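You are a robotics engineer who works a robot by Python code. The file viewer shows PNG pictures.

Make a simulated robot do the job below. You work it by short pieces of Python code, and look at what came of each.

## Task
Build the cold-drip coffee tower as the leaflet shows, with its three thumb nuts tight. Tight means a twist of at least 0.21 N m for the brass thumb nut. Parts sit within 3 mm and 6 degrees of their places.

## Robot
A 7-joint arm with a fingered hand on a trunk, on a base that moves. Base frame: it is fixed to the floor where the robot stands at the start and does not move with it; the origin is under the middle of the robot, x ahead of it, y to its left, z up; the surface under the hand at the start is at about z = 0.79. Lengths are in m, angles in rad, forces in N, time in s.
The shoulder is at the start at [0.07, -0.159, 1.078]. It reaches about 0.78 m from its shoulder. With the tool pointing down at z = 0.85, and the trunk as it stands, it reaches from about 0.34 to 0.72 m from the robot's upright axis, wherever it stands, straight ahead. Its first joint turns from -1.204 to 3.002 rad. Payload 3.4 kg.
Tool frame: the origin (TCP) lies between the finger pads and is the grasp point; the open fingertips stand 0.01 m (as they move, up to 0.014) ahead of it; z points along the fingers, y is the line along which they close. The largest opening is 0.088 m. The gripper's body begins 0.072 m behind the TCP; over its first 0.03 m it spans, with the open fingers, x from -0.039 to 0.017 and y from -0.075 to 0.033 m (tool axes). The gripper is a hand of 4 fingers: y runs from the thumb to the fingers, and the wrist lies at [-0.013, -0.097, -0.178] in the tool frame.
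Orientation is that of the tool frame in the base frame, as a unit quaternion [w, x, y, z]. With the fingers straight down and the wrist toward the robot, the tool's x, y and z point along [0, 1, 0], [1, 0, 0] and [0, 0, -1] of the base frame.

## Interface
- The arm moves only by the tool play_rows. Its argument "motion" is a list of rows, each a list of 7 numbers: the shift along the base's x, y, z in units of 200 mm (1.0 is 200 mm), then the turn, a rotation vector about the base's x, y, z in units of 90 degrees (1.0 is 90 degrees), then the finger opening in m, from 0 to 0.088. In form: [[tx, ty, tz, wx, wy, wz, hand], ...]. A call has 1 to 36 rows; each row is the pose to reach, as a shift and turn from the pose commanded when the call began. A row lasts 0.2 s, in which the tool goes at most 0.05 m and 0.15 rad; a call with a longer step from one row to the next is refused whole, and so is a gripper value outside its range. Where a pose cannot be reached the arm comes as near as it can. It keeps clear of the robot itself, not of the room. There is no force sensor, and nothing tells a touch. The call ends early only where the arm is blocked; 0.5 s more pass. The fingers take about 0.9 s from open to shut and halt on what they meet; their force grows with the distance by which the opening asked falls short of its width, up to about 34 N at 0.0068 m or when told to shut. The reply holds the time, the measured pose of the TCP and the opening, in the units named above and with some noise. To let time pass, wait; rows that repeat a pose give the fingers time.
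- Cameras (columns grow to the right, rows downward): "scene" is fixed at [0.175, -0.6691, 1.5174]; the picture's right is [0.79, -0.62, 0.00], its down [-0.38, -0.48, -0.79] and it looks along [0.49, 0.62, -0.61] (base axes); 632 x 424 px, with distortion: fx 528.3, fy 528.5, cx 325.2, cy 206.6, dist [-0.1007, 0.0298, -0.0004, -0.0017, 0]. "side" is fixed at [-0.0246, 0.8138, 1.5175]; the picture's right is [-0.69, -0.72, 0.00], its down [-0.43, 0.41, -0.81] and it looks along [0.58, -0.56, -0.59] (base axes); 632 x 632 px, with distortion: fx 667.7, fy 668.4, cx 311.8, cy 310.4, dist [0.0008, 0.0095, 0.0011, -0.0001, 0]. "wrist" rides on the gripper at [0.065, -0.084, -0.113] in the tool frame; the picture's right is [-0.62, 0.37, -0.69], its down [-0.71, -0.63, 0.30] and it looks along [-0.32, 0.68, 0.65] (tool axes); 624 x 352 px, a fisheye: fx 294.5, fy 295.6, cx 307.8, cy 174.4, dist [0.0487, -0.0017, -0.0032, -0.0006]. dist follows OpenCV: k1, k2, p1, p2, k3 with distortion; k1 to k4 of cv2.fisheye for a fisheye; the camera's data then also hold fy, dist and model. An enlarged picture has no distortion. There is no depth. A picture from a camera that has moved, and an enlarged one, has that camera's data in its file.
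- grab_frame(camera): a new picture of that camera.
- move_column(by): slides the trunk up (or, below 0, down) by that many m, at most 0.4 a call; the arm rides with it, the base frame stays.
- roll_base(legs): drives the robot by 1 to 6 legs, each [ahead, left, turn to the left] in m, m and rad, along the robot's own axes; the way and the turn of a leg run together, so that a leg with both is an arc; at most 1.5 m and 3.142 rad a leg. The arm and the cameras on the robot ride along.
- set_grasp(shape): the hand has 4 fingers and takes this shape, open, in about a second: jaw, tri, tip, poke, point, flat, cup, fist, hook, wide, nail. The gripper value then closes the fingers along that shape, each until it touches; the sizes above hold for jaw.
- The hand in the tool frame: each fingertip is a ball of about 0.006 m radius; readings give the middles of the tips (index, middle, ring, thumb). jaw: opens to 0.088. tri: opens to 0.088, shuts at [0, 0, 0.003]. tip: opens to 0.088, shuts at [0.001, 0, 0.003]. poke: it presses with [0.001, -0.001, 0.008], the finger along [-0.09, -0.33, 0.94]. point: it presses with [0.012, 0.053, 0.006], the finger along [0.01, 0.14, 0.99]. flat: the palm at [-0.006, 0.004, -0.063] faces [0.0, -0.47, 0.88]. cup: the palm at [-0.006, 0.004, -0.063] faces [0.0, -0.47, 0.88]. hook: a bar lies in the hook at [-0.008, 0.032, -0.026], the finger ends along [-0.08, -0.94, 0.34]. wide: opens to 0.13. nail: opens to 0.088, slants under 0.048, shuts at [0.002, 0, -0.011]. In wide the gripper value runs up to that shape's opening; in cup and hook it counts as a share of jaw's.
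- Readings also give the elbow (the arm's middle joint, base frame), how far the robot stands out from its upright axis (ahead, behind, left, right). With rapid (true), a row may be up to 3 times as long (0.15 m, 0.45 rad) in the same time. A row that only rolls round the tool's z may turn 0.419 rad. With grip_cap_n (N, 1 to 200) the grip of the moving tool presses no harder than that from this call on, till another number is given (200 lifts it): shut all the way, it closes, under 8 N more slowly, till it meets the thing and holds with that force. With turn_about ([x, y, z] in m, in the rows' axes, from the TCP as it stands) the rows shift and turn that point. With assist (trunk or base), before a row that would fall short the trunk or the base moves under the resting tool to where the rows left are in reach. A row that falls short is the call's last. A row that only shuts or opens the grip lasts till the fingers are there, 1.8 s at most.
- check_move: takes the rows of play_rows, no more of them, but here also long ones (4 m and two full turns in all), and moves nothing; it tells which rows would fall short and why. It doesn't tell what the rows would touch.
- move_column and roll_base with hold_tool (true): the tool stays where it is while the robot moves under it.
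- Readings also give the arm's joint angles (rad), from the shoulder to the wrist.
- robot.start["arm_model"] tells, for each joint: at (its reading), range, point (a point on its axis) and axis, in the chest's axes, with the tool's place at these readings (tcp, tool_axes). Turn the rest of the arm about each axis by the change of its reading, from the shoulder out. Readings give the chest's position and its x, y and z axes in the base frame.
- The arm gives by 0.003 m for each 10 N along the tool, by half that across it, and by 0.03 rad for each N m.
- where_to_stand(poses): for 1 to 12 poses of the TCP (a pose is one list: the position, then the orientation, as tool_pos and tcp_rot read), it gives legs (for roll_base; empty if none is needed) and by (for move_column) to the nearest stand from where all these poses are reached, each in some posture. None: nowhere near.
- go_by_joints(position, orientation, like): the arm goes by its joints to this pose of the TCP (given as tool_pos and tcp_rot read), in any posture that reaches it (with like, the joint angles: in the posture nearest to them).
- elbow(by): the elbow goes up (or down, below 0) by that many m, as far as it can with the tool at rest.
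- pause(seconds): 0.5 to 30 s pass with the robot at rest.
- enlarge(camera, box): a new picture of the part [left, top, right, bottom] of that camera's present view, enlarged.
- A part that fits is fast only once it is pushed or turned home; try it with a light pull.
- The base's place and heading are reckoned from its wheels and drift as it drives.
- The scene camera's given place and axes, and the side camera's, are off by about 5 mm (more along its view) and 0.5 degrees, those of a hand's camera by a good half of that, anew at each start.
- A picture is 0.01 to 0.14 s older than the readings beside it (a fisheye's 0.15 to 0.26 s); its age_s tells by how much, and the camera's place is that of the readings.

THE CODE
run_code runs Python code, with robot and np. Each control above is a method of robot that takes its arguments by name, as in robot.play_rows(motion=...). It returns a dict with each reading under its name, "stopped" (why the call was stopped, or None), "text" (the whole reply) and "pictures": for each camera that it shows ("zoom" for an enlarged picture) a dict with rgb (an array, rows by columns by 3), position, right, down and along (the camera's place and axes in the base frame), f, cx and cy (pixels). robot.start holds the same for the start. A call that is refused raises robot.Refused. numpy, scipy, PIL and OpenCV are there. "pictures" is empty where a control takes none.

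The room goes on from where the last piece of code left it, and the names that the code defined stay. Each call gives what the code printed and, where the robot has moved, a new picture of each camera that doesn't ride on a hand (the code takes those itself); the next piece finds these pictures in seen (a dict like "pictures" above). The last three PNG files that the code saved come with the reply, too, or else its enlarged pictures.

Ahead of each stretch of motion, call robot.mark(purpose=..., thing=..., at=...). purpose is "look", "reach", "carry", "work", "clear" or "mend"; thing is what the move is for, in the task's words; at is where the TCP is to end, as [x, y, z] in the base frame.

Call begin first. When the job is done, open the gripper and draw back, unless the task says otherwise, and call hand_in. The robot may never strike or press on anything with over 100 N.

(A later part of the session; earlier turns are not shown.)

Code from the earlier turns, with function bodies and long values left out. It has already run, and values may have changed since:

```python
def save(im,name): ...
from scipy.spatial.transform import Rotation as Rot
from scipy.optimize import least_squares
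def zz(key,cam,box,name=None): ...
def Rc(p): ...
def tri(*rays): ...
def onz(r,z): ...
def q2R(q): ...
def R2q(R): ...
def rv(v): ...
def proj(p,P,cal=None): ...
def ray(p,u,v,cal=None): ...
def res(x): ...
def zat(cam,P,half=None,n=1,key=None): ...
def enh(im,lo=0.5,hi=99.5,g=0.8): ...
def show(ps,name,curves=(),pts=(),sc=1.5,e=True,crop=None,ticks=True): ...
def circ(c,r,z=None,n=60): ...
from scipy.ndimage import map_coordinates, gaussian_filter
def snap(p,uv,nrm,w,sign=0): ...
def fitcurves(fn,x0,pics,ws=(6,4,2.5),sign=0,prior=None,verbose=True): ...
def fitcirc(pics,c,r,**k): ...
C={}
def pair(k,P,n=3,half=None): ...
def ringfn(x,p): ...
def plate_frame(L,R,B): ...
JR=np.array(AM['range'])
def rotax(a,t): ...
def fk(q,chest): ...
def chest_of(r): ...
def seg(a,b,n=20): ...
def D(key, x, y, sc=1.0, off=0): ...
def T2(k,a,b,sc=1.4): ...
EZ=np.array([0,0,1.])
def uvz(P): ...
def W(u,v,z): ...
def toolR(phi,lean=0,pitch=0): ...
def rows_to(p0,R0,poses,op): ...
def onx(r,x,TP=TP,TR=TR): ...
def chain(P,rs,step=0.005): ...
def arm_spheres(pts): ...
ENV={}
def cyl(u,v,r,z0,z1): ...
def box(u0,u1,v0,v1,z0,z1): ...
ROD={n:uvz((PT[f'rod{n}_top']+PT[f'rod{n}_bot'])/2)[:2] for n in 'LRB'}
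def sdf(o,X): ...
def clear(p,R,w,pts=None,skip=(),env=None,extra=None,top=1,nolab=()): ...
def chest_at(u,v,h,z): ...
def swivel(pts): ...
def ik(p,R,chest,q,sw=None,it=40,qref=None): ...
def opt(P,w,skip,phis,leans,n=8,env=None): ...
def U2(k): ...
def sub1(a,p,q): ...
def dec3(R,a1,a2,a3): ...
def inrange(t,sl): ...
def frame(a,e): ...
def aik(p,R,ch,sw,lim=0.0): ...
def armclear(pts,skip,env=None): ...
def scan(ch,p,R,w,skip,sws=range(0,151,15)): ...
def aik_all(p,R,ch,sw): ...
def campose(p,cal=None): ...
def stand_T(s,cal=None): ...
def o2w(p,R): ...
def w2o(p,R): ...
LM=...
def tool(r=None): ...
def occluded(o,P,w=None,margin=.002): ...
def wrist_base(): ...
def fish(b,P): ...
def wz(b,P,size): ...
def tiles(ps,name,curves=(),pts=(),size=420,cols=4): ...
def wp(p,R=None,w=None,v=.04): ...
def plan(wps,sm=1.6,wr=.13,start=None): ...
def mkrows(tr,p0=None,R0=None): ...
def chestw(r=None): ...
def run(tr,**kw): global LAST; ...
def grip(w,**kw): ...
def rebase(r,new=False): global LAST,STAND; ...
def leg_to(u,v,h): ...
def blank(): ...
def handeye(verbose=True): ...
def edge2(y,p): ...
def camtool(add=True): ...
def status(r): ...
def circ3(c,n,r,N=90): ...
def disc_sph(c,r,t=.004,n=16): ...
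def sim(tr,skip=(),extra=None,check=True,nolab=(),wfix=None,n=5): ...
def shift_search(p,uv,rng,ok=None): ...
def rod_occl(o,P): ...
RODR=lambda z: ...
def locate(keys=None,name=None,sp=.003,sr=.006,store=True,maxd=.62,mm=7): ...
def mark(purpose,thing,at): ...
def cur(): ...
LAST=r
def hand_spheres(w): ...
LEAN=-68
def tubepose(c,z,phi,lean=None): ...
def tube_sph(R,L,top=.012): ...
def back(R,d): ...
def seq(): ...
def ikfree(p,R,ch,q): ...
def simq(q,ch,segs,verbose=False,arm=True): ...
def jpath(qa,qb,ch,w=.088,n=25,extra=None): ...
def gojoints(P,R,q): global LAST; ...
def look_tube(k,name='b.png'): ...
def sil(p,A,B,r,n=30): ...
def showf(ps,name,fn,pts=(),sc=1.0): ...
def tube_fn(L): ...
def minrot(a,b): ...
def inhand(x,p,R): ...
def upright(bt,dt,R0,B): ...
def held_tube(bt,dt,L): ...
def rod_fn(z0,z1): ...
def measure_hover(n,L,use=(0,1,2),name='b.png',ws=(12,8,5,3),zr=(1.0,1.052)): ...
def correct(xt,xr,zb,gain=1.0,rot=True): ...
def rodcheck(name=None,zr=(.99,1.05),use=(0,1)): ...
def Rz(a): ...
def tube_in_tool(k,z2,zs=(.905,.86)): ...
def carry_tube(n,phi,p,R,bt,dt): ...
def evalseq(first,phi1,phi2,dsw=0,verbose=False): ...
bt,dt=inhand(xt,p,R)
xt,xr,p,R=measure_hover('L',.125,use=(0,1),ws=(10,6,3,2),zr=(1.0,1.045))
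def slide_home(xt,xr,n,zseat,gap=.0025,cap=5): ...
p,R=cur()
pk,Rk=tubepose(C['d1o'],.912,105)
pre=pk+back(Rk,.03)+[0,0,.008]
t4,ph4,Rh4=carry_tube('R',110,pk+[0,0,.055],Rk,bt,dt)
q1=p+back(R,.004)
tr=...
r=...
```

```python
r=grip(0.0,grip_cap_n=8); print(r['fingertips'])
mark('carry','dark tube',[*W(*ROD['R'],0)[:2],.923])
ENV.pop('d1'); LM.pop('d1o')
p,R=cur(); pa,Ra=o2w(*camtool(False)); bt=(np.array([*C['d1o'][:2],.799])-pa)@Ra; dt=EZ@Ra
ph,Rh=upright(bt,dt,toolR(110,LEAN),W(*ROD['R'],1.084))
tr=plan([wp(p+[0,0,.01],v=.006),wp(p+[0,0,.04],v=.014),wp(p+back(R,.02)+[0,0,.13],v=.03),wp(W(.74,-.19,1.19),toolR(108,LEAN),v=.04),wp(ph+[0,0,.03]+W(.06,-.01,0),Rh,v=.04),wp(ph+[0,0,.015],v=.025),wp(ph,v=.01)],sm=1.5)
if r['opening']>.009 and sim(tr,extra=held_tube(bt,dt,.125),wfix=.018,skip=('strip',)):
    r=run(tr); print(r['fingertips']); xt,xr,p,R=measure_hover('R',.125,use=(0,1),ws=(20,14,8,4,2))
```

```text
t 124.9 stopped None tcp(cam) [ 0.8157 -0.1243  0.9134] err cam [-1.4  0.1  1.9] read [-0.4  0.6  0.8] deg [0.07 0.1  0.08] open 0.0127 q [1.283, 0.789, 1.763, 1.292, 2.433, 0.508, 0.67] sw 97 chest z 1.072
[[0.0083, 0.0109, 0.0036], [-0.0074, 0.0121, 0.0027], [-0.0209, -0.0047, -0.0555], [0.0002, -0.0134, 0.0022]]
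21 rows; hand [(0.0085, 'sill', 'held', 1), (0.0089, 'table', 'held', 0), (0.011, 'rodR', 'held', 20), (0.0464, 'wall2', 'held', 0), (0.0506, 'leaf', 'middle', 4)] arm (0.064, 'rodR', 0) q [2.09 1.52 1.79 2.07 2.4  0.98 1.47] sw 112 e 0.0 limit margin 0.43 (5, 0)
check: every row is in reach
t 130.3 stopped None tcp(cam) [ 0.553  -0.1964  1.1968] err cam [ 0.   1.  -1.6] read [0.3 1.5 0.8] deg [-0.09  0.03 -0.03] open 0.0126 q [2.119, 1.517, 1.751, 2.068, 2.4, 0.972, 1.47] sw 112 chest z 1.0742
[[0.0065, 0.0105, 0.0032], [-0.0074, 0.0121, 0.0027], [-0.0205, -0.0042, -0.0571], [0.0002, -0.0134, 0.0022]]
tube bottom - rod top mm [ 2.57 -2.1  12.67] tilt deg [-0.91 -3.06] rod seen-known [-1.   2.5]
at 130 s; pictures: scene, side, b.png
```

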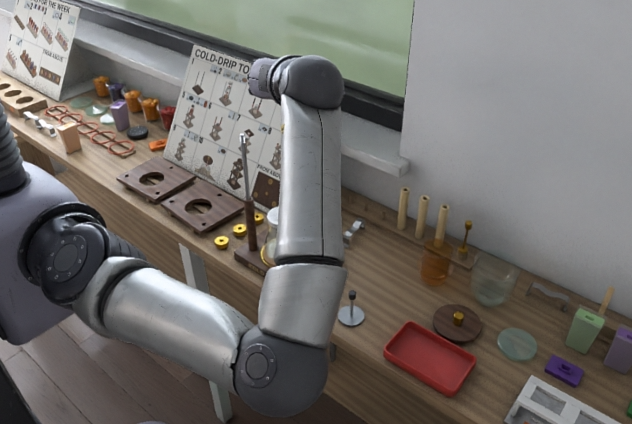

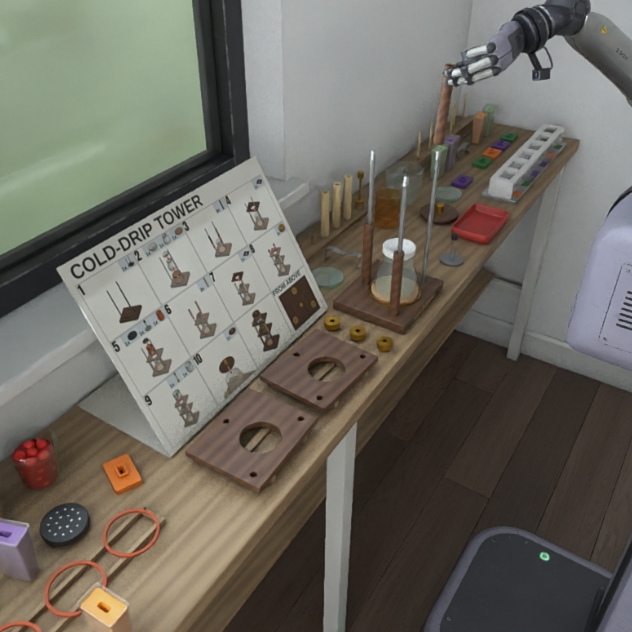

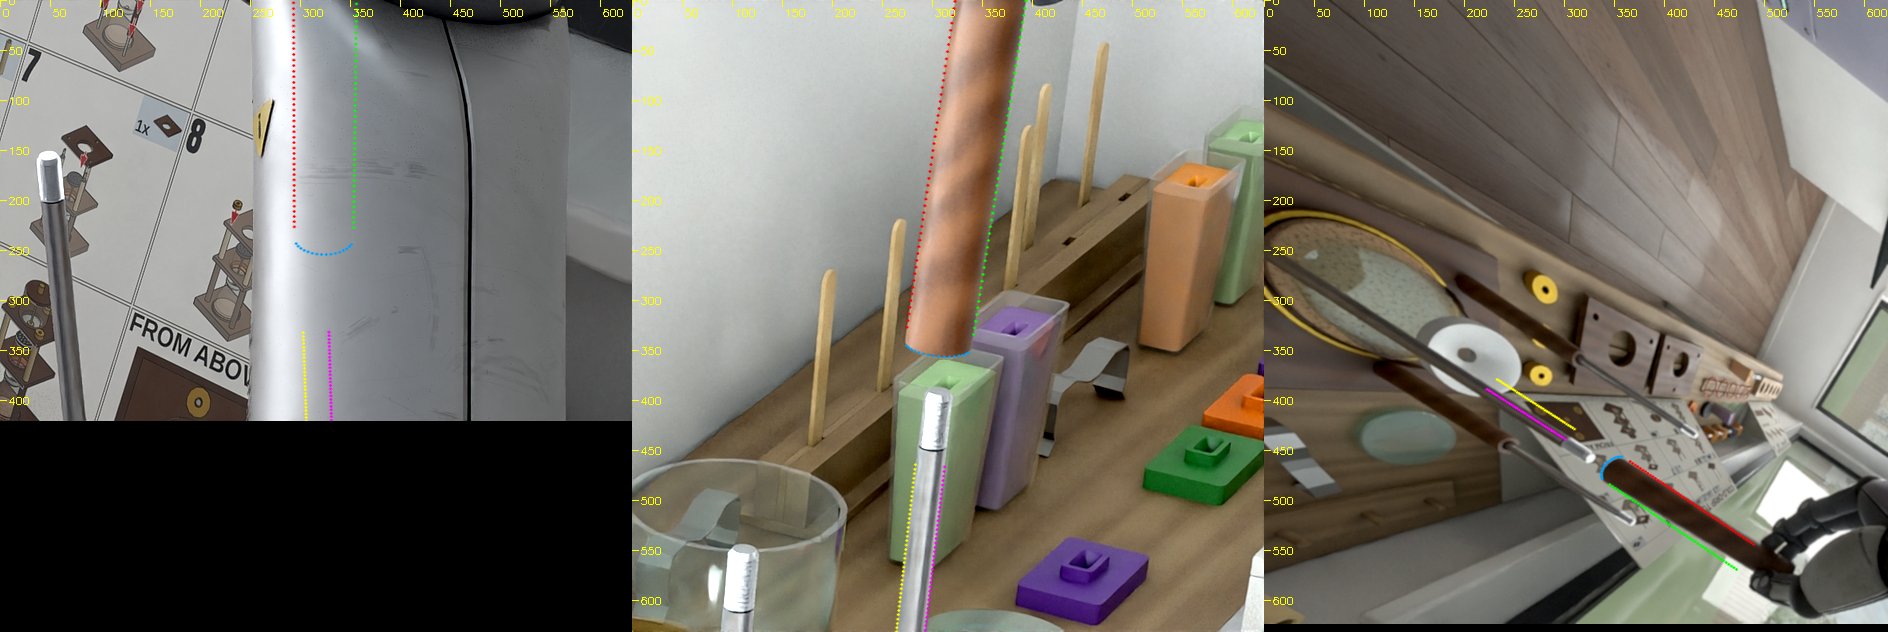

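```python
def midline(p,A,B,r,w,n=40,tol=.35):
    """centre points of a cylinder's two outlines in picture p"""
    s1,s2=sil(p,A,B,r,n); u1,u2=proj(p,s1),proj(p,s2); mid=(u1+u2)/2; t=mid[-1]-mid[0]; t/=np.linalg.norm(t); nr=np.array([t[1],-t[0]])
    hw=abs((u1-u2)@nr)/2; g=gaussian_filter(p['rgb'].astype(float),(.9,.9,0)); H,W_=g.shape[:2]; out=[]
    for m,h in zip(mid,hw):
        if not(h+w<m[0]<W_-h-w and h+w<m[1]<H-h-w) and not(5<m[0]<W_-5 and 5<m[1]<H-5): continue
        s=np.arange(-h-w-4,h+w+4,.25); prof=0
        for k in(-3,-1.5,0,1.5,3):
            xy=m+np.outer(s,nr)+k*t; prof=prof+np.stack([map_coordinates(g[...,c],[xy[:,1],xy[:,0]],order=1,mode='nearest') for c in range(3)],-1)
        e=np.sqrt(np.linalg.norm(np.gradient(prof,axis=0),axis=1)); best=(0,)
        cs=np.arange(-w,w+.01,.25)
        for dh in np.arange(-max(1.5,.07*h),max(1.5,.07*h)+.01,.25):
            sc=np.interp(cs-h-dh,s,e)*np.interp(cs+h+dh,s,e); i=sc.argmax()
            if sc[i]>best[0]: best=(sc[i],cs[i])
        if best[0]>0: out.append(m+nr*best[1])
    return np.array(out),nr
def fit_axis(pics,A,B,r,wmm=(6,2,1),vertical=False):
    """returns x,y at A's height and slopes"""
    x=np.array([A[0],A[1],(B[0]-A[0])/(B[2]-A[2]),(B[1]-A[1])/(B[2]-A[2])]); z0,z1=A[2],B[2]
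    ends=lambda x:(np.array([x[0],x[1],z0]),np.array([x[0]+x[2]*(z1-z0),x[1]+x[3]*(z1-z0),z1]))
    for w in wmm:
        data=[]
        for p in pics:
            k=p['f']/np.linalg.norm(campose(p)[0]-A)*1e-3; m,nr=midline(p,*ends(x),r,max(2,w*k)); data.append((m,k))
        def f(y):
            res=[]
            for p,(m,k) in zip(pics,data):
                if len(m)==0: continue
                a,b=proj(p,np.array(ends(y))); t=(b-a)/np.linalg.norm(b-a); res.append(((m-a)@np.array([t[1],-t[0]]))/k)
            if vertical: res.append(y[2:]*1e4)
            return np.concatenate(res)
        s=least_squares(f,x,loss='cauchy',f_scale=max(.15,w/8),x_scale=1e-3); x=s.x
    return x,float(np.median(abs(s.fun))),[len(d[0]) for d in data]
def hover2(n,L,use=('side','wrist'),zr=(1.0,1.05),name='b.png',wmm=(7,2.5,1)):
    b=wrist_base(); p,R=o2w(*camtool(False)); B0=p+R@bt; d=R@dt; c=B0+[0,0,.012]; P={}
    if 'scene' in use: P['scene']=[zat('scene',c,half=60,n=2)]
    P['side']=[zat('side',c+[0,0,.005],n=2)]
    if 'wrist' in use: P['wrist']=[z for z in(wz(b,W(*ROD[n],1.055),.035),wz(b,B0+d*.05,.04)) if z is not None]
    pu=sum(P.values(),[])
    xa,m1,n1=fit_axis(pu,B0+d*.004,B0+d*(L-.035),.009,wmm)
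    xr,m2,n2=fit_axis(pu,W(*ROD[n],zr[0]),W(*ROD[n],zr[1]),.004,(4,2,1),vertical=True); xr=xr[:2]
    z0=(B0+d*.004)[2]; mk=lambda z:np.array([xa[0]+xa[2]*(z-z0),xa[1]+xa[3]*(z-z0),z,xa[2],xa[3]]); fn=tube_fn(L)
    zb=fitcurves(lambda y,p:fn(mk(y[0]),p)[2:],[B0[2]],P['side'],ws=(14,6,3),verbose=False)[0]; xt=mk(zb)
    dv=uvz([*(xt[:2]-xr),xt[2]-1.073]); print('foot - rod top mm',np.round(dv*1e3,2),'tilt deg',np.round(np.degrees(uvz([xt[3],xt[4],0]))[:2],2),'rod seen-known',np.round((uvz([*xr,0])[:2]-ROD[n])*1e3,1),'res',round(m1,2),round(m2,2),n1,n2)
    showf(pu[-3:],name,lambda p:fn(xt,p)+rod_fn(*zr)(xr,p)); return xt,xr,p,R
xt,xr,p,R=hover2('R',.125)
```

```text
foot - rod top mm [ 1.68  0.07 12.66] tilt deg [-1.95 -0.5 ] rod seen-known [ 0.3 -0.5] res 0.05 0.11 [40, 8, 40] [34, 40, 0]
at 130 s; pictures: b.png
```

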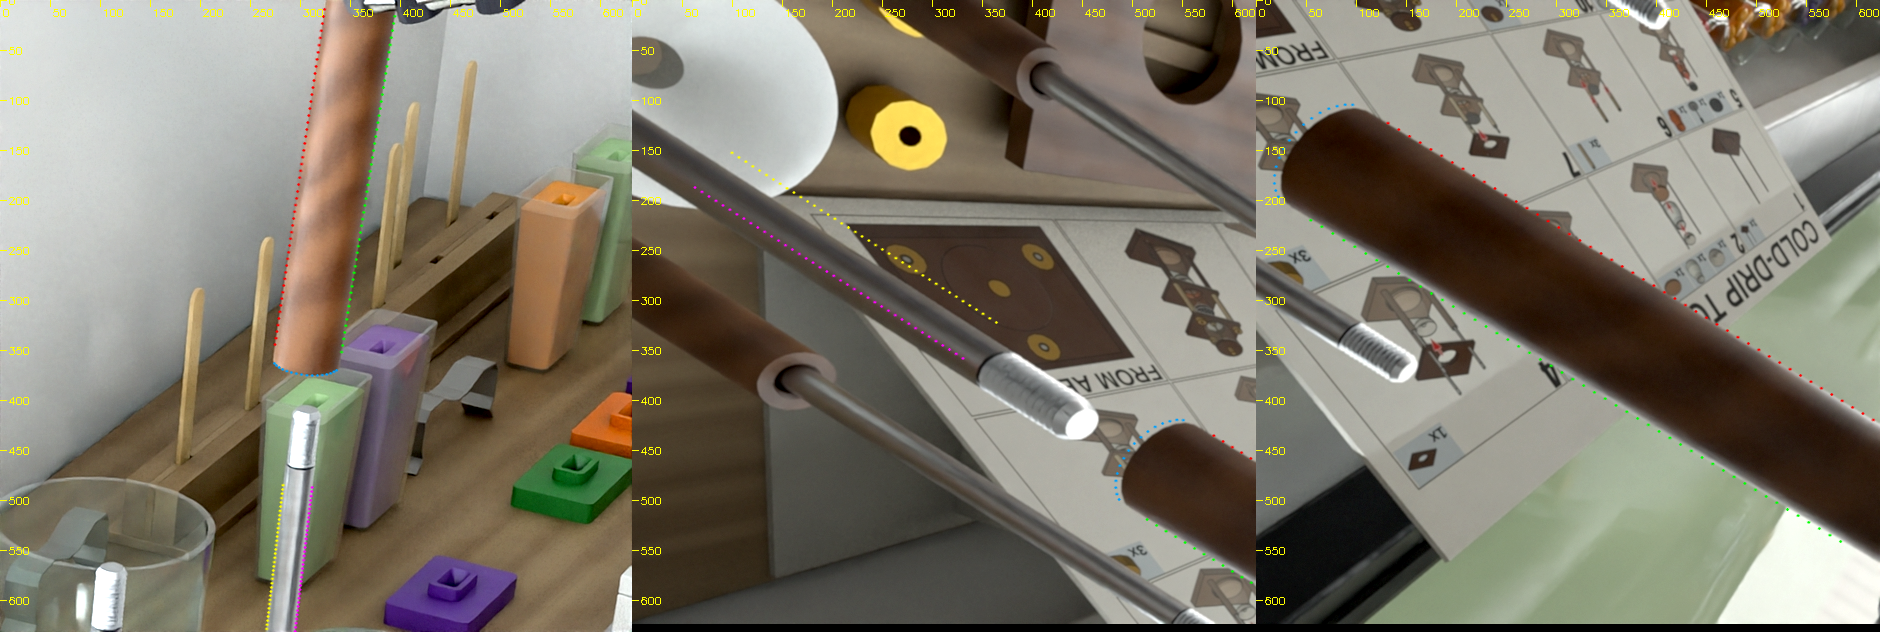

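```python
def hover2(n,L,use=('side','wrist'),zr=(1.0,1.05),name='b.png',wmm=(7,2.5,1),tip=True,x0=None):
    b=wrist_base(); p,R=o2w(*camtool(False)); B0=p+R@bt; d=R@dt; c=B0+[0,0,.012]; P={}
    if 'scene' in use: P['scene']=[zat('scene',c,half=60,n=2)]
    P['side']=[zat('side',c+[0,0,.005],n=2)]
    if 'wrist' in use: P['wrist']=[z for z in(wz(b,W(*ROD[n],1.055),.035),wz(b,B0+d*.05,.04)) if z is not None]
    pu=sum(P.values(),[]); xr=W(*ROD[n],0)[:2] if x0 is None else x0
    if tip: xr=fit_axis(pu,np.r_[xr,1.058],np.r_[xr,1.069],.004,(6,2,1),vertical=True)[0][:2]
    xr,m2,n2=fit_axis(pu,np.r_[xr,zr[0]],np.r_[xr,zr[1]],.004,(1,.7) if tip else (2,1),vertical=True); xr=xr[:2]
    sh=np.r_[xr-W(*ROD[n],0)[:2],0]*0
    xa,m1,n1=fit_axis(pu,B0+d*.004+sh,B0+d*(L-.035)+sh,.009,wmm)
    z0=(B0+d*.004)[2]; mk=lambda z:np.array([xa[0]+xa[2]*(z-z0),xa[1]+xa[3]*(z-z0),z,xa[2],xa[3]]); fn=tube_fn(L)
    zb=fitcurves(lambda y,p:fn(mk(y[0]),p)[2:],[B0[2]],P['side'],ws=(14,6,3),verbose=False)[0]; xt=mk(zb)
    dv=uvz([*(xt[:2]-xr),xt[2]-1.073]); print('foot - rod top mm',np.round(dv*1e3,2),'tilt deg',np.round(np.degrees(uvz([xt[3],xt[4],0]))[:2],2),'rod seen-known',np.round((uvz([*xr,0])[:2]-ROD[n])*1e3,1),'res',round(m1,2),round(m2,2),n1,n2)
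    showf(pu[-3:],name,lambda p:fn(xt,p)+rod_fn(*zr)(xr,p)); return xt,xr,p,R
xt,xr,p,R=hover2('R',.125)
```

```text
foot - rod top mm [ 0.53  2.86 12.66] tilt deg [-1.94 -0.47] rod seen-known [ 1.4 -3.3] res 0.07 0.06 [40, 8, 40] [35, 40, 0]
at 130 s; pictures: b.png
```

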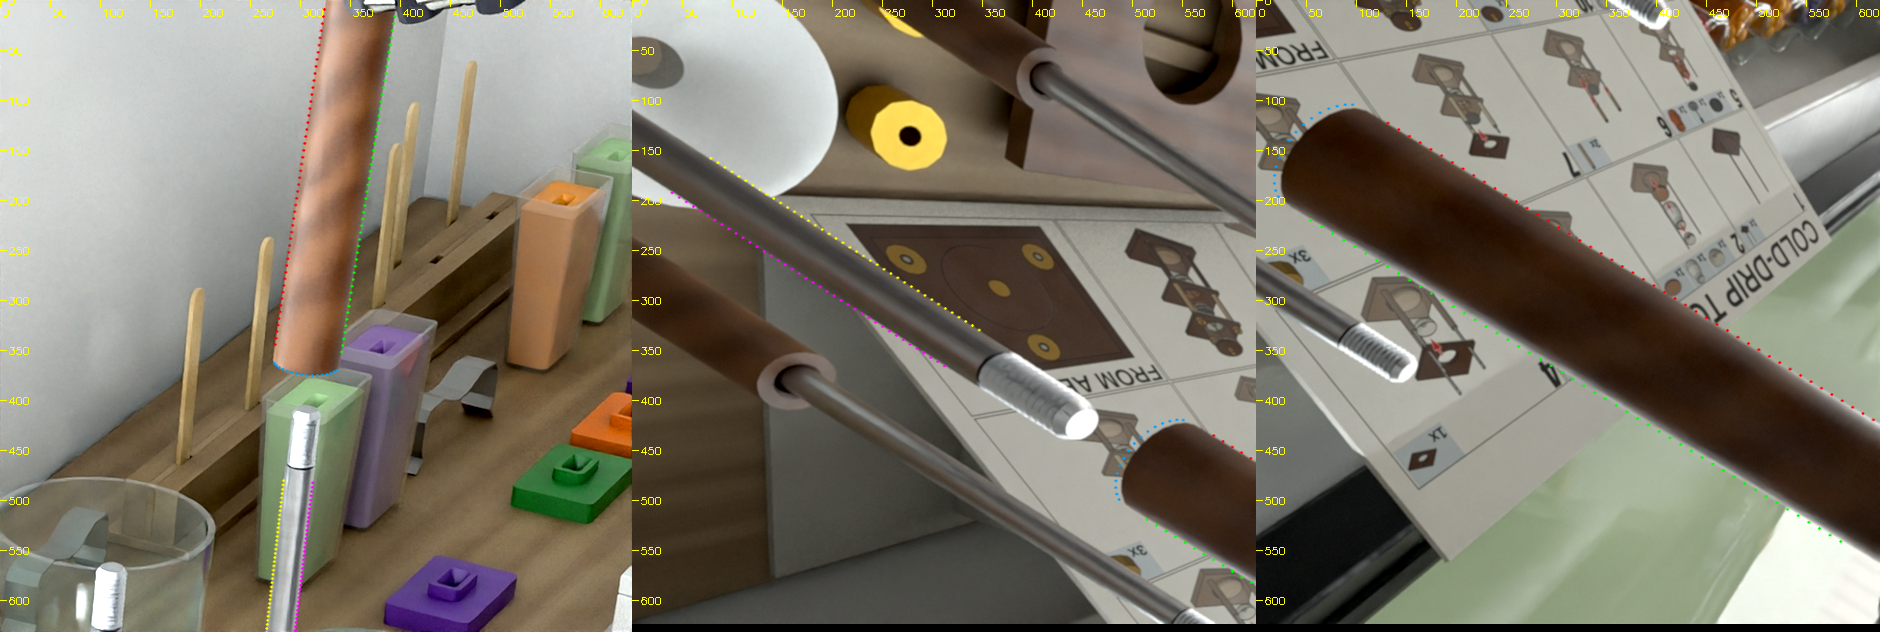

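```python
import inspect
print(xt,xr)
print(cur())
```

```text
[ 0.589  -0.0706  1.0857 -0.0313 -0.0154] [ 0.5891 -0.0735]
(array([ 0.5828, -0.0716,  1.1984]), array([[-0.3174, -0.5394,  0.78  ],
       [-0.2015,  0.8421,  0.5003],
       [-0.9266,  0.0017, -0.3759]]))
at 130 s; pictures: none, as the robot has not moved
```

```python
bt,dt=inhand(xt,p,R); p1,R1=correct(xt,xr,1.0765)
tr=plan([wp(p1,R1,v=.004)],sm=1.0)
if sim(tr,wfix=.018):
    run(tr)
    xt,xr,p,R=hover2('R',.125,x0=xr,tip=False)
```

```text
4 rows; hand [(0.1037, 'rodR', 'index', 3), (0.1441, 'rodB', 'index', 3), (0.1446, 'rodL', 'index', 3), (0.2604, 'tB', 'index', 3), (0.2606, 'tL', 'index', 3)] arm (0.226, 'rodR', 3) q [2.1  1.52 1.74 2.06 2.4  0.98 1.47] sw 111 e 0.0 limit margin 0.44 (4, 0)
check: every row is in reach
t 131.5 stopped None tcp(cam) [ 0.5563 -0.1977  1.1888] err cam [ 0.   1.7 -0.6] read [ 0.1  1.1 -0.2] deg [ 0.   -0.32  0.12] open 0.0126 q [2.11, 1.518, 1.737, 2.065, 2.4, 0.981, 1.466] sw 111 chest z 1.0742
foot - rod top mm [ 0.84 -0.04  3.37] tilt deg [-0.49 -0.16] rod seen-known [ 1.1 -2.7] res 0.07 0.04 [40, 11, 40] [38, 40, 0]
at 131 s; pictures: scene, side, b.png
```

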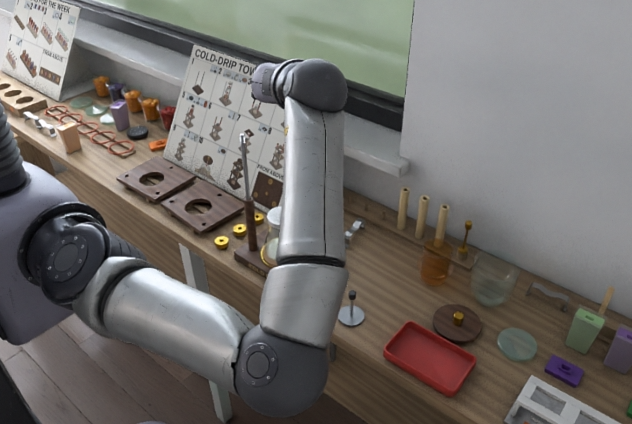

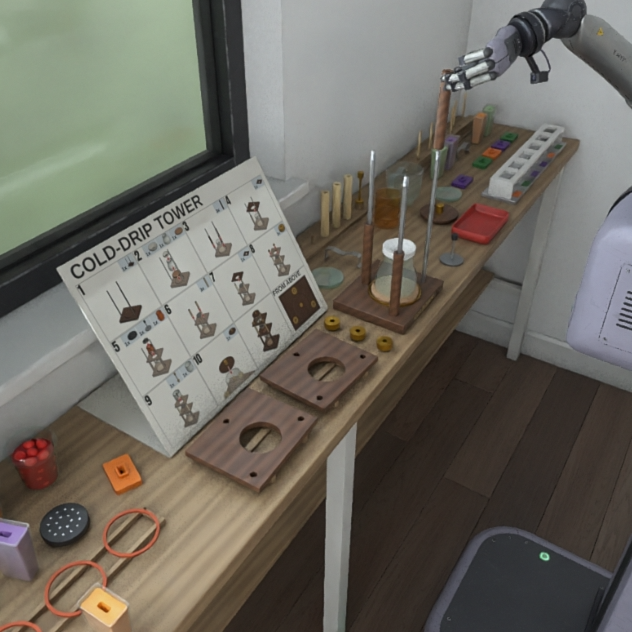

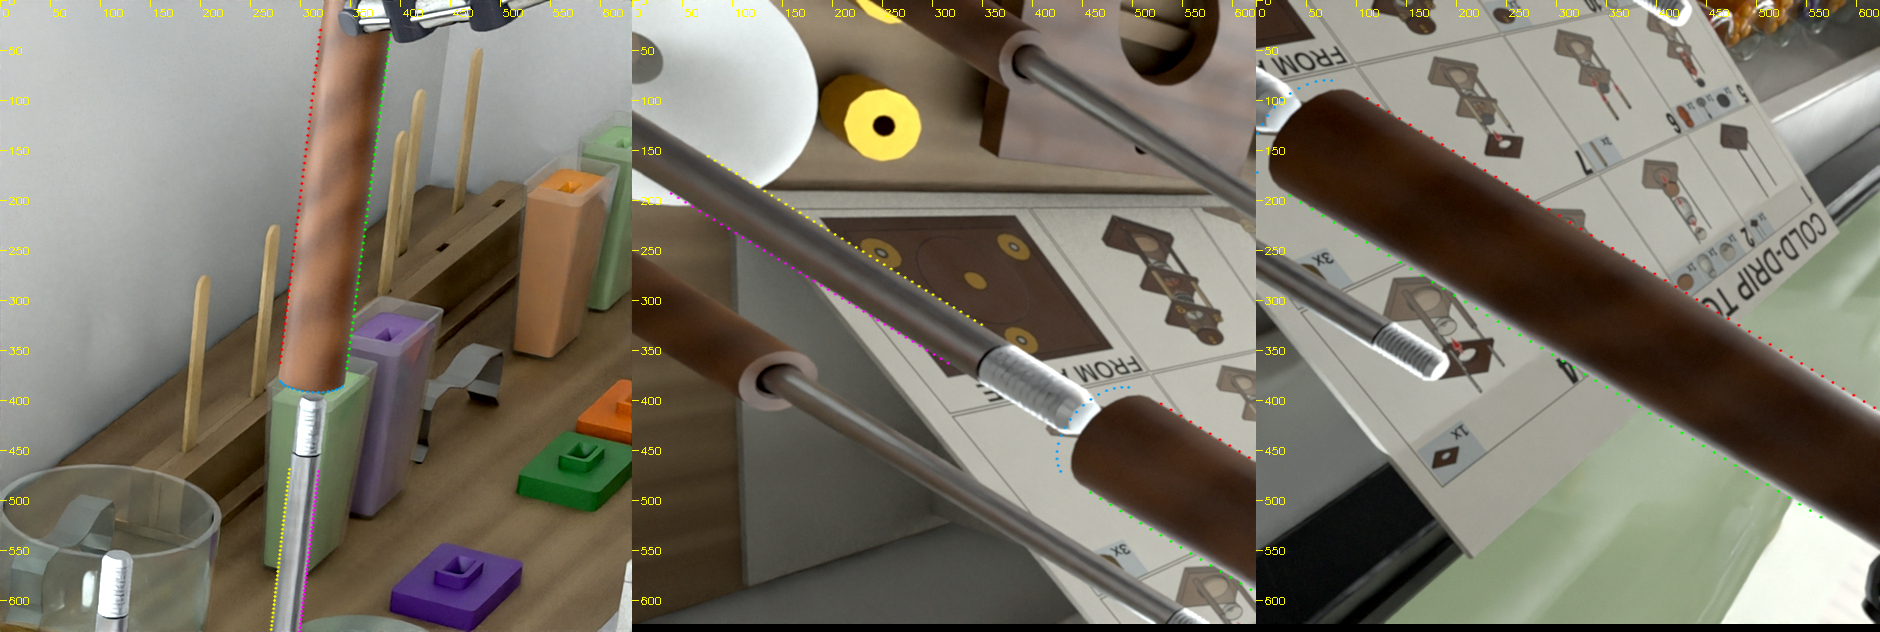

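```python
bt,dt=inhand(xt,p,R); p1,R1=correct(xt,xr,1.074,gain=.7)
tr=plan([wp(p1,R1,v=.002),wp(p1-[0,0,.006],v=.0025),wp(p1-[0,0,.016],v=.005)],sm=1.0)
if sim(tr,wfix=.018):
    run(tr)
    xt,xr,p,R=hover2('R',.125,x0=xr,tip=False,zr=(.99,1.04))
    print(inhand(xt,p,R),bt,dt)
```

```text
7 rows; hand [(0.0854, 'rodR', 'index', 6), (0.131, 'rodB', 'index', 6), (0.1316, 'rodL', 'index', 6), (0.2432, 'tB', 'index', 6), (0.2436, 'tL', 'index', 6)] arm (0.213, 'rodR', 6) q [2.08 1.55 1.71 2.1  2.4  0.96 1.44] sw 109 e 0.0 limit margin 0.41 (4, 6)
check: every row is in reach
t 133.2 stopped None tcp(cam) [ 0.5555 -0.199   1.1714] err cam [-1.1 -0.   0.3] read [ 1.1 -1.2 -0.2] deg [ 0.17  0.08 -0.01] open 0.0125 q [2.089, 1.546, 1.709, 2.094, 2.402, 0.962, 1.443] sw 109 chest z 1.0743
foot - rod top mm [ -0.26  -0.99 -14.3 ] tilt deg [ 0.38 -0.1 ] rod seen-known [ 0.8 -1.8] res 0.1 0.03 [40, 18, 40] [40, 36, 0]
(array([ 0.1017, -0.0029,  0.0485]), array([-0.9116,  0.0053, -0.4111])) [ 0.1021 -0.0037  0.0471] [-0.9115  0.004  -0.4114]
at 133 s; pictures: scene, side, b.png
```

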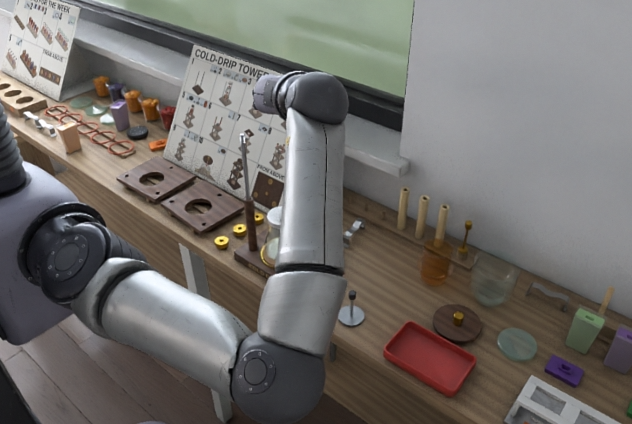

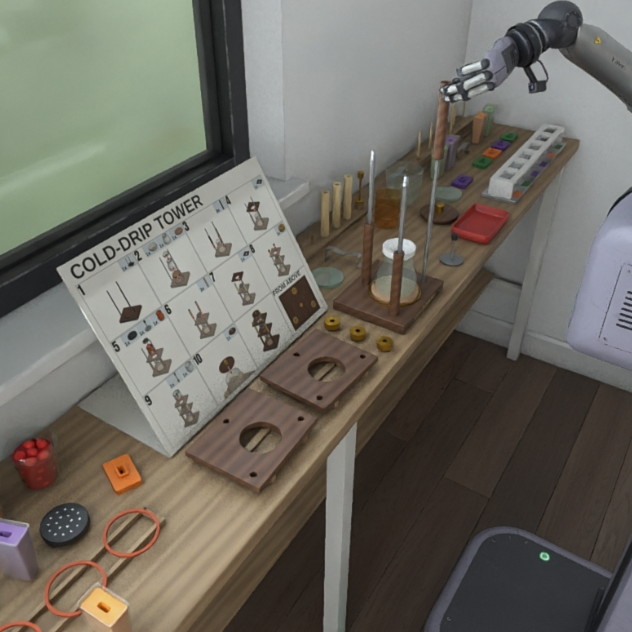

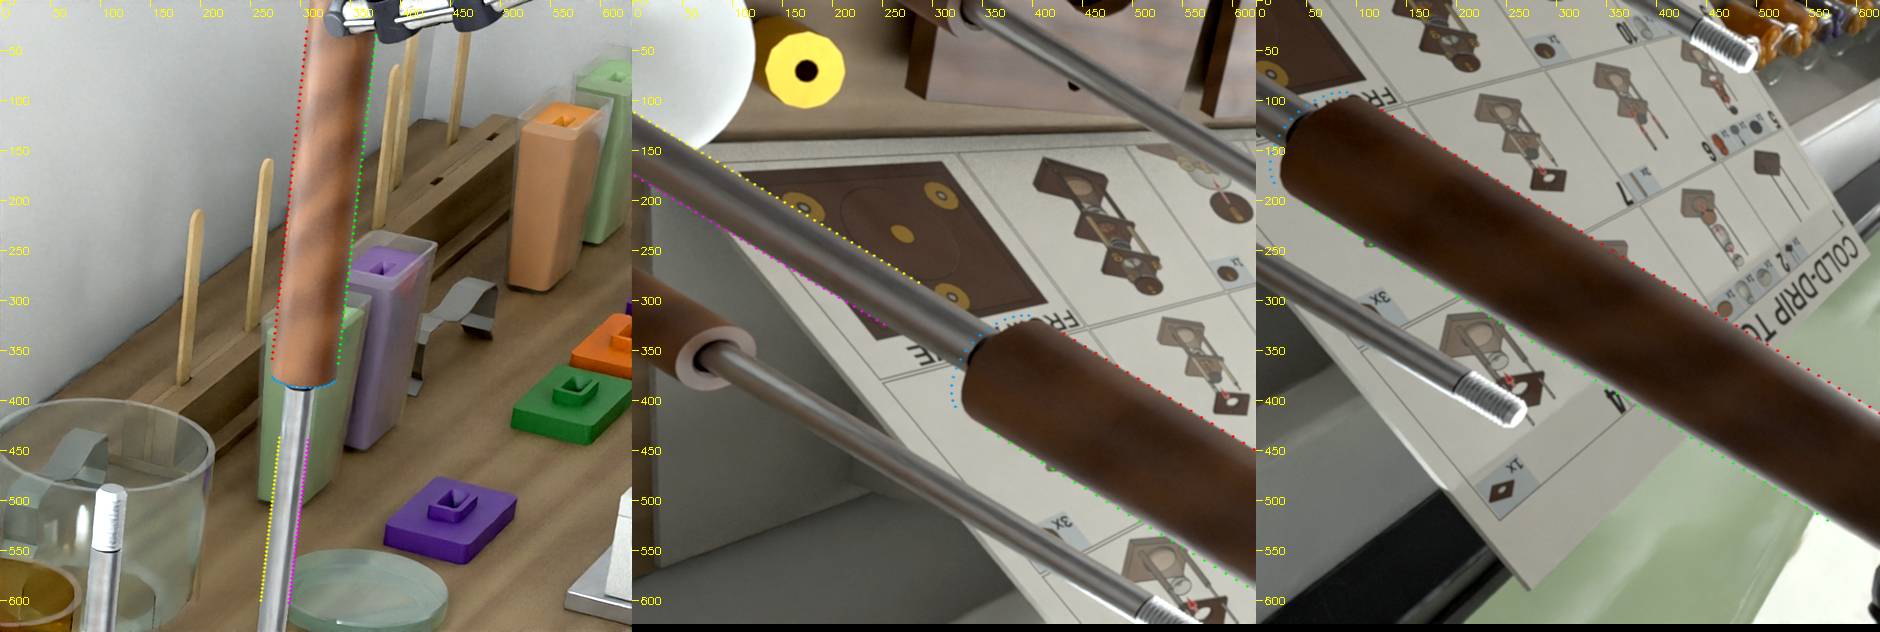

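```python
p1,R1=correct(xt,xr,xt[2]-.03); pd=p1-[0,0,xt[2]-.03-.8096-.0025]
tr=plan([wp(p1,R1,v=.012),wp(pd+[0,0,.012],v=.022),wp(pd,v=.008)],sm=1.2)
print(uvz(pd)); sim(tr,wfix=.018,n=8)
print(list(ENV.keys()))
```

```text
[ 0.5562 -0.1978  0.9244]
15 rows; hand [(0.0045, 'rodR', 'index', 6), (0.0235, 'funnel', 'index', 14), (0.0297, 'carafe2', 'index', 14), (0.0501, 'carafe', 'index', 14), (0.0838, 'tL', 'middle', 14), (0.0845, 'tB', 'middle', 13), (0.0888, 'rodL', 'middle', 6), (0.0895, 'rodB', 'middle', 6)] arm (0.137, 'rodR', 9) q [1.79 1.75 1.12 2.29 2.52 0.5  0.58] sw 87 e 0.0001 limit margin 0.19 (4, 9)
check: every row is in reach
['rodL', 'rodR', 'rodB', 'table', 'wall', 'wall2', 'window', 'sill', 'base', 'leaf', 'tray', 'clip', 'gdisc', 'strip', 'purple', 'berries', 'olid', 'oring', 'fruit', 'gdisc2', 'clip2', 'pops', 'amber', 'res', 'lid', 'lidknob', 'filt', 'filtk', 'disc', 'l1', 'l2', 'l3', 'valve', 'nut1', 'nut2', 'nut3', 'p1', 'p2', 'carafe', 'carafe2', 'funnel', 'tB', 'tL']
at 133 s; pictures: scene, side
```

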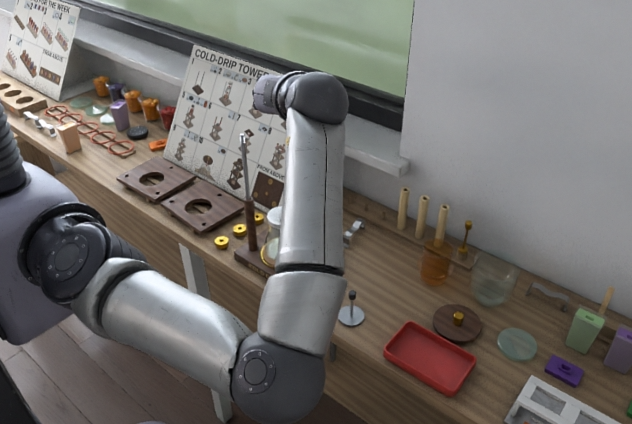

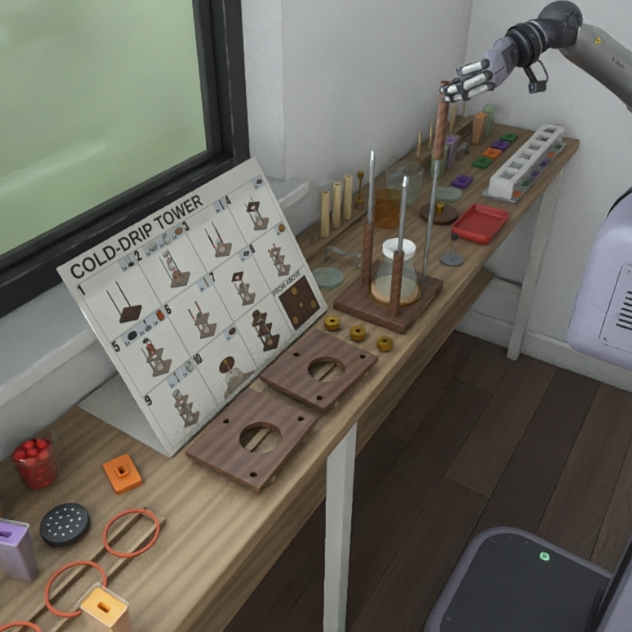

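```python
r=slide_home(xt,xr,'R',.8096)
ps=[zat('side',W(*ROD['R'],.87),half=70,n=1),zat('scene',W(*ROD['R'],.87),half=70,n=1)]
show(ps,'b.png',curves=None) if False else None
```

```text
15 rows; hand [(0.0045, 'rodR', 'index', 6), (0.0235, 'funnel', 'index', 14), (0.0297, 'carafe2', 'index', 14), (0.0501, 'carafe', 'index', 14), (0.0838, 'tL', 'middle', 14)] arm (0.137, 'rodR', 9) q [1.79 1.75 1.12 2.29 2.52 0.5  0.58] sw 87 e 0.0001 limit margin 0.19 (4, 9)
check: every row is in reach
t 136.7 stopped None tcp(cam) [ 0.5549 -0.1964  0.9238] err cam [-1.2  1.5 -0.7] read [-1.6  0.6 -0.1] deg [ 0.07  0.08 -0.03] open 0.0117 q [1.796, 1.756, 1.101, 2.295, 2.525, 0.497, 0.569] sw 87 chest z 1.0773
(ps, name, curves=(), pts=(), sc=1.5, e=True, crop=None, ticks=True)
at 137 s; pictures: scene, side, 700_zoom.png, 701_zoom.png
```

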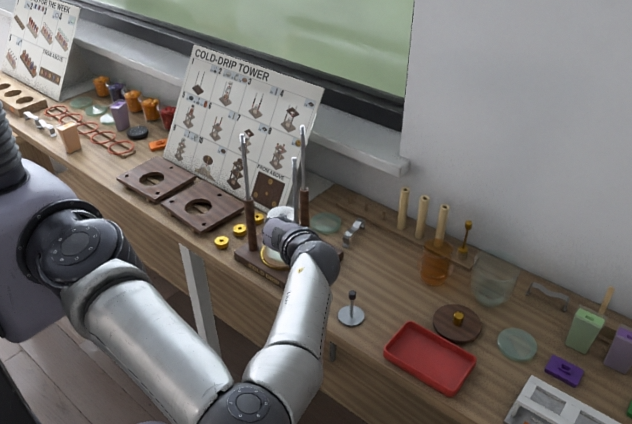

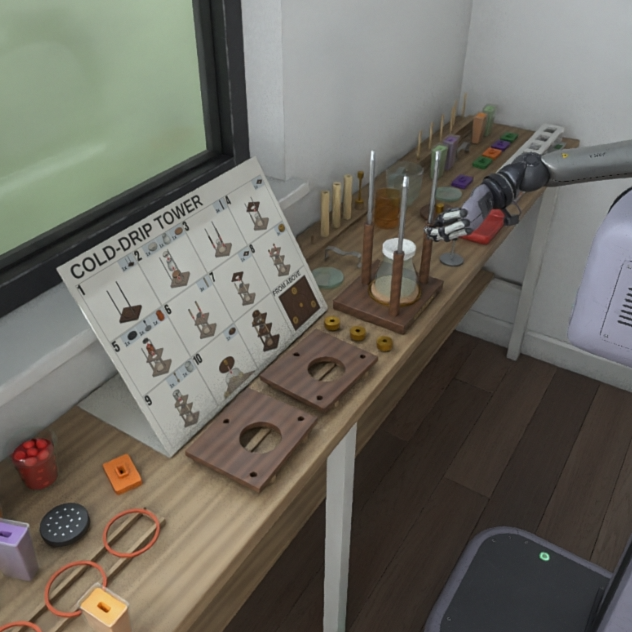

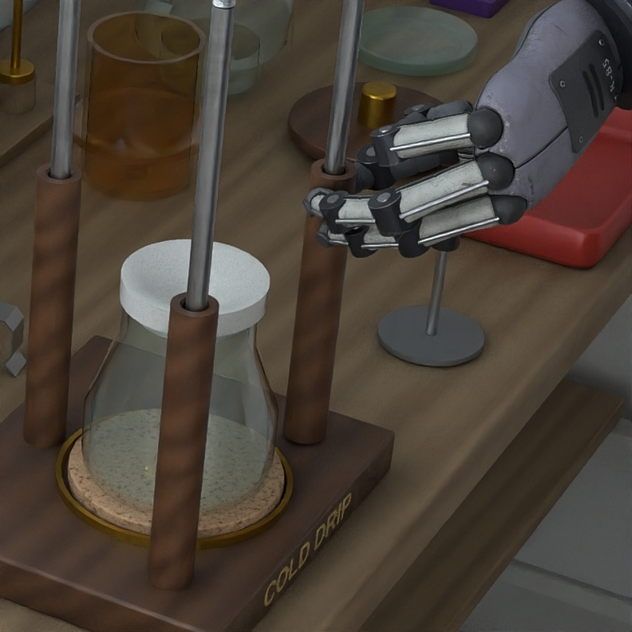

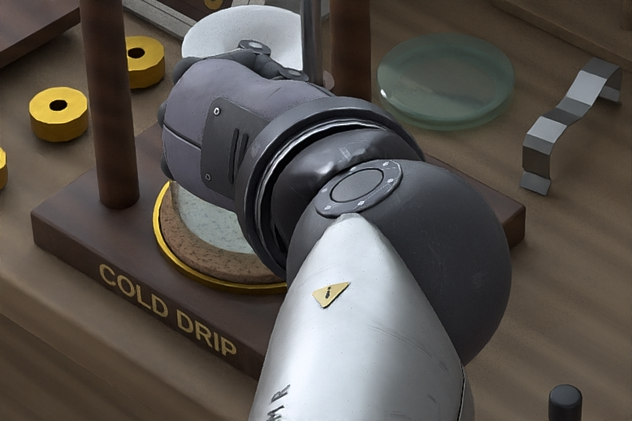

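```python
ENV['tR']=cyl(*ROD['R'],.009,.8,.935)
KEY={'p1':(W(.5365,.1186,.808),toolR(-3.2)),'p1up':(W(.5365,.1186,1.10),toolR(-2)),'hov':(W(.5475,-.1375,1.085),toolR(0)),'pl1':(W(.5475,-.1375,.94),toolR(0)),
'p2':(W(.537,.289,.808),toolR(2.3)),'p2up':(W(.537,.289,1.0),toolR(2.3)),
'amber':(W(.739,-.391,.85),toolR(-30)),'ctrhi':(W(.5875,-.1375,1.14),toolR(-30)),'filt':(W(.555,-.328,.846),toolR(-30)),
'l1':(W(.82,-.263,.89),toolR(-20)),'l3':(W(.82,-.355,.89),toolR(-20)),'tubehiR':(W(.557,-.197,1.175),toolR(-20)),'tubehiB':(W(.647,-.137,1.175),toolR(-20)),
'res':(W(.756,-.502,.86),toolR(-30)),'valve':(W(.82,-.409,.88),toolR(-30)),'lid':(W(.656,-.4875,.812),toolR(-30)),'disc':(W(.702,.534,.80),toolR(20))}
def table_for(u,v,h,z,keys=None):
    ch=chest_at(u,v,h,z); print('stand',u,v,h,z,' sw:',list(range(0,151,15)))
    for k in keys or KEY: print(f'{k:8s}',scan(ch,*KEY[k],.04,()))
print(uvz(chestw()[0]))
table_for(.138,-.03,0,1.075)
table_for(.138,-.03,0,1.17)
table_for(.12,.08,0,1.15)
```

```text
[ 0.1362 -0.0331  1.0786]
stand 0.138 -0.03 0 1.075  sw: [0, 15, 30, 45, 60, 75, 90, 105, 120, 135, 150]
p1         -   -  95  56  23  11  13  23  40  65  80 
p1up       -  99  99  99  99  99   -   -   -   -   - 
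hov        -   -   -   -  99  99  99  99   -   -   - 
pl1        -   -  76  76  76  75  73  69  66   -   - 
p2         -   -   -   -   -   -   -   -   -   -   - 
p2up       -   -   -   -   -   -   -   -   -   -   - 
amber     80  97  99  99  99  99  99  99  99   -   - 
ctrhi      -   -   -  99  99  99   -   -   -   -   - 
filt      82  82  82  82  82  82   -   -   -   -   - 
l1        37  42  47  51  54  56  56  54  48  36   - 
l3         -  81  92  99  99  99  99  99  99   -   - 
tubehiR    -   -   -   -  99  99  99   -   -   -   - 
tubehiB    -   -  99  99  99  99  99   -   -   -   - 
res        -  99  99  99  99  99  99  99  99   -   - 
valve      -  85  98  99  99  99  99  99  99  99   - 
lid       99  99  99  99  99  99  99   -   -   -   - 
disc       -   -   -   -   -   -   -   -   -   -   - 
stand 0.138 -0.03 0 1.17  sw: [0, 15, 30, 45, 60, 75, 90, 105, 120, 135, 150]
p1         -   -   -  69  36  16  21  35  57  82  99 
p1up       -  99  99  99  99  99  99   -   -   -   - 
hov        -   -   -  99  99  99  99  99   -   -   - 
pl1       76  76  76  76  76  75  74  73  74   -   - 
p2         -   -   -   -   -   -   -   -   -   -   - 
p2up       -   -   -   -   -   -   -   -   -   -   - 
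amber     90  99  99  99  99  99  99  99   -   -   - 
ctrhi      -   -  99  99  99  99  99   -   -   -   - 
filt      81  82  82  82  82  82   -   -   -   -   - 
l1        56  59  61  61  60  57  54  48  41  29   - 
l3         -  94  99  99  99  99  99  99  95   -   - 
tubehiR    -   -   -   -  99  99  99   -   -   -   - 
tubehiB    -   -  99  99  99  99  99  99   -   -   - 
res        -  99  99  99  99  99  99  99  99   -   - 
valve      -  91  99  99  99  99  99  99  98   -   - 
lid       99  99  99  99  99  99  99   -   -   -   - 
disc       -   -   -   -   -   -   -   -   -   -   - 
stand 0.12 0.08 0 1.15  sw: [0, 15, 30, 45, 60, 75, 90, 105, 120, 135, 150]
p1         -  99  99  73  41  30  41  61  84  99  99 
p1up       -  99  99  99  99  99  99   -   -   -   - 
hov        -   -   -   -   -   -  99  99   -   -   - 
pl1       76  76  76  76  76  76  76   -   -   -   - 
p2         -   -   -   -  99  78  66  74  93  99  99 
p2up       -   -  99  99  99  99  82  62  73   -   - 
amber      -  62  72  80  86  89  89  87  82   -   - 
ctrhi      -   -   -   -  99  99  99  99   -   -   - 
filt      82  82  82  82  82  82  82  82  82   -   - 
l1         -  14  11   7   3  -2  -7 -13 -19 -26   - 
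l3         -   -   -   -   -   -   -   -   -   -   - 
tubehiR    -   -   -   -   -   -  99  99   -   -   - 
tubehiB    -   -   -  99  99  99  99  99   -   -   - 
res        -   -   -   -   -   -   -   -   -   -   - 
valve      -   -   -   -   -   -   -   -   -   -   - 
lid       99   -   -   -  99  99  99   -   -   -   - 
disc       -   -   -   -   -   -   -   -   -   -   -
at 137 s; pictures: none, as the robot has not moved
```

```python
def simch(tr,q,ch,skip=(),extra=None,wfix=None,n=4,nolab=(),verbose=True):
    worst=[];wa=[];mm=9;em=0;jm=0
    for i,(p,R,w) in enumerate(tr):
        q2,e,pts=ik(p,R,ch,q,it=10); jm=max(jm,abs(q2-q).max()); q=q2; em=max(em,e); worst+=[(*c,i) for c in clear(p,R,wfix or w,skip=skip,extra=extra,nolab=nolab,top=6)]; a=armclear(pts,skip); wa.append((round(float(a[0]),3),a[1],i))
        m=np.minimum(q-JR[:,0],JR[:,1]-q)
        if m.min()<mm: mm=m.min(); mj=(int(m.argmin())+1,i)
    s={}
    for x in sorted(worst): s.setdefault(x[1],x)
    if verbose: print(len(tr),'rows; hand',list(s.values())[:n],'arm',min(wa),'q',np.round(q,2),'sw',round(swivel(pts)),'e',round(em,4),'margin',round(mm,2),mj,'jump',round(jm,2))
    return q
ch0=chestw(); dz=.11; ch=(ch0[0]+[0,0,dz],ch0[1]); p,R=cur(); q=np.array(LAST['joint angles'])
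ps=p+[0,0,dz]
Rp=toolR(-3.2); Ppk=W(.5365,.1186,.808)
for via in [W(.53,-.19,1.125),W(.54,-.2,1.13),W(.56,-.2,1.13)]:
    Rm=rv(Rot.from_matrix(Rp@R.T).as_rotvec()*.1)@R
    tr=plan([wp(via,Rm,.04),wp(W(.55,-.02,1.15),rv(Rot.from_matrix(Rp@R.T).as_rotvec()*.9)@R),wp(W(.5365,.1186,1.05),Rp),wp(Ppk+[0,0,.05])],start=(ps,R))
    tr=[(a,b,.04) for a,b,c in tr]
    q1=simch(tr,q,ch)
```

```text
27 rows; hand [(0.0116, 'rodR', 'thumb', 1), (0.0352, 'p1', 'middle', 26), (0.0575, 'table', 'middle', 26), (0.0597, 'rodL', 'index', 8)] arm (0.085, 'rodR', 11) q [-0.21 -0.4   2.57  1.78 -0.95  1.32  3.  ] sw -149 e 0.2682 margin 0.0 (4, 3) jump 0.56
27 rows; hand [(0.0136, 'rodR', 'ring', 0), (0.0352, 'p1', 'middle', 26), (0.0575, 'table', 'middle', 26), (0.0613, 'rodL', 'thumb', 12)] arm (0.082, 'rodR', 11) q [-0.21 -0.4   2.57  1.78 -0.95  1.32  3.  ] sw -149 e 0.2682 margin 0.0 (4, 4) jump 0.56
27 rows; hand [(0.0115, 'rodR', 'ring', 0), (0.0352, 'p1', 'middle', 26), (0.0575, 'table', 'middle', 26), (0.0593, 'rodL', 'thumb', 12)] arm (0.082, 'rodR', 11) q [-0.21 -0.4   2.57  1.78 -0.95  1.32  3.  ] sw -149 e 0.2682 margin 0.0 (4, 5) jump 0.51
at 137 s; pictures: none, as the robot has not moved
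```

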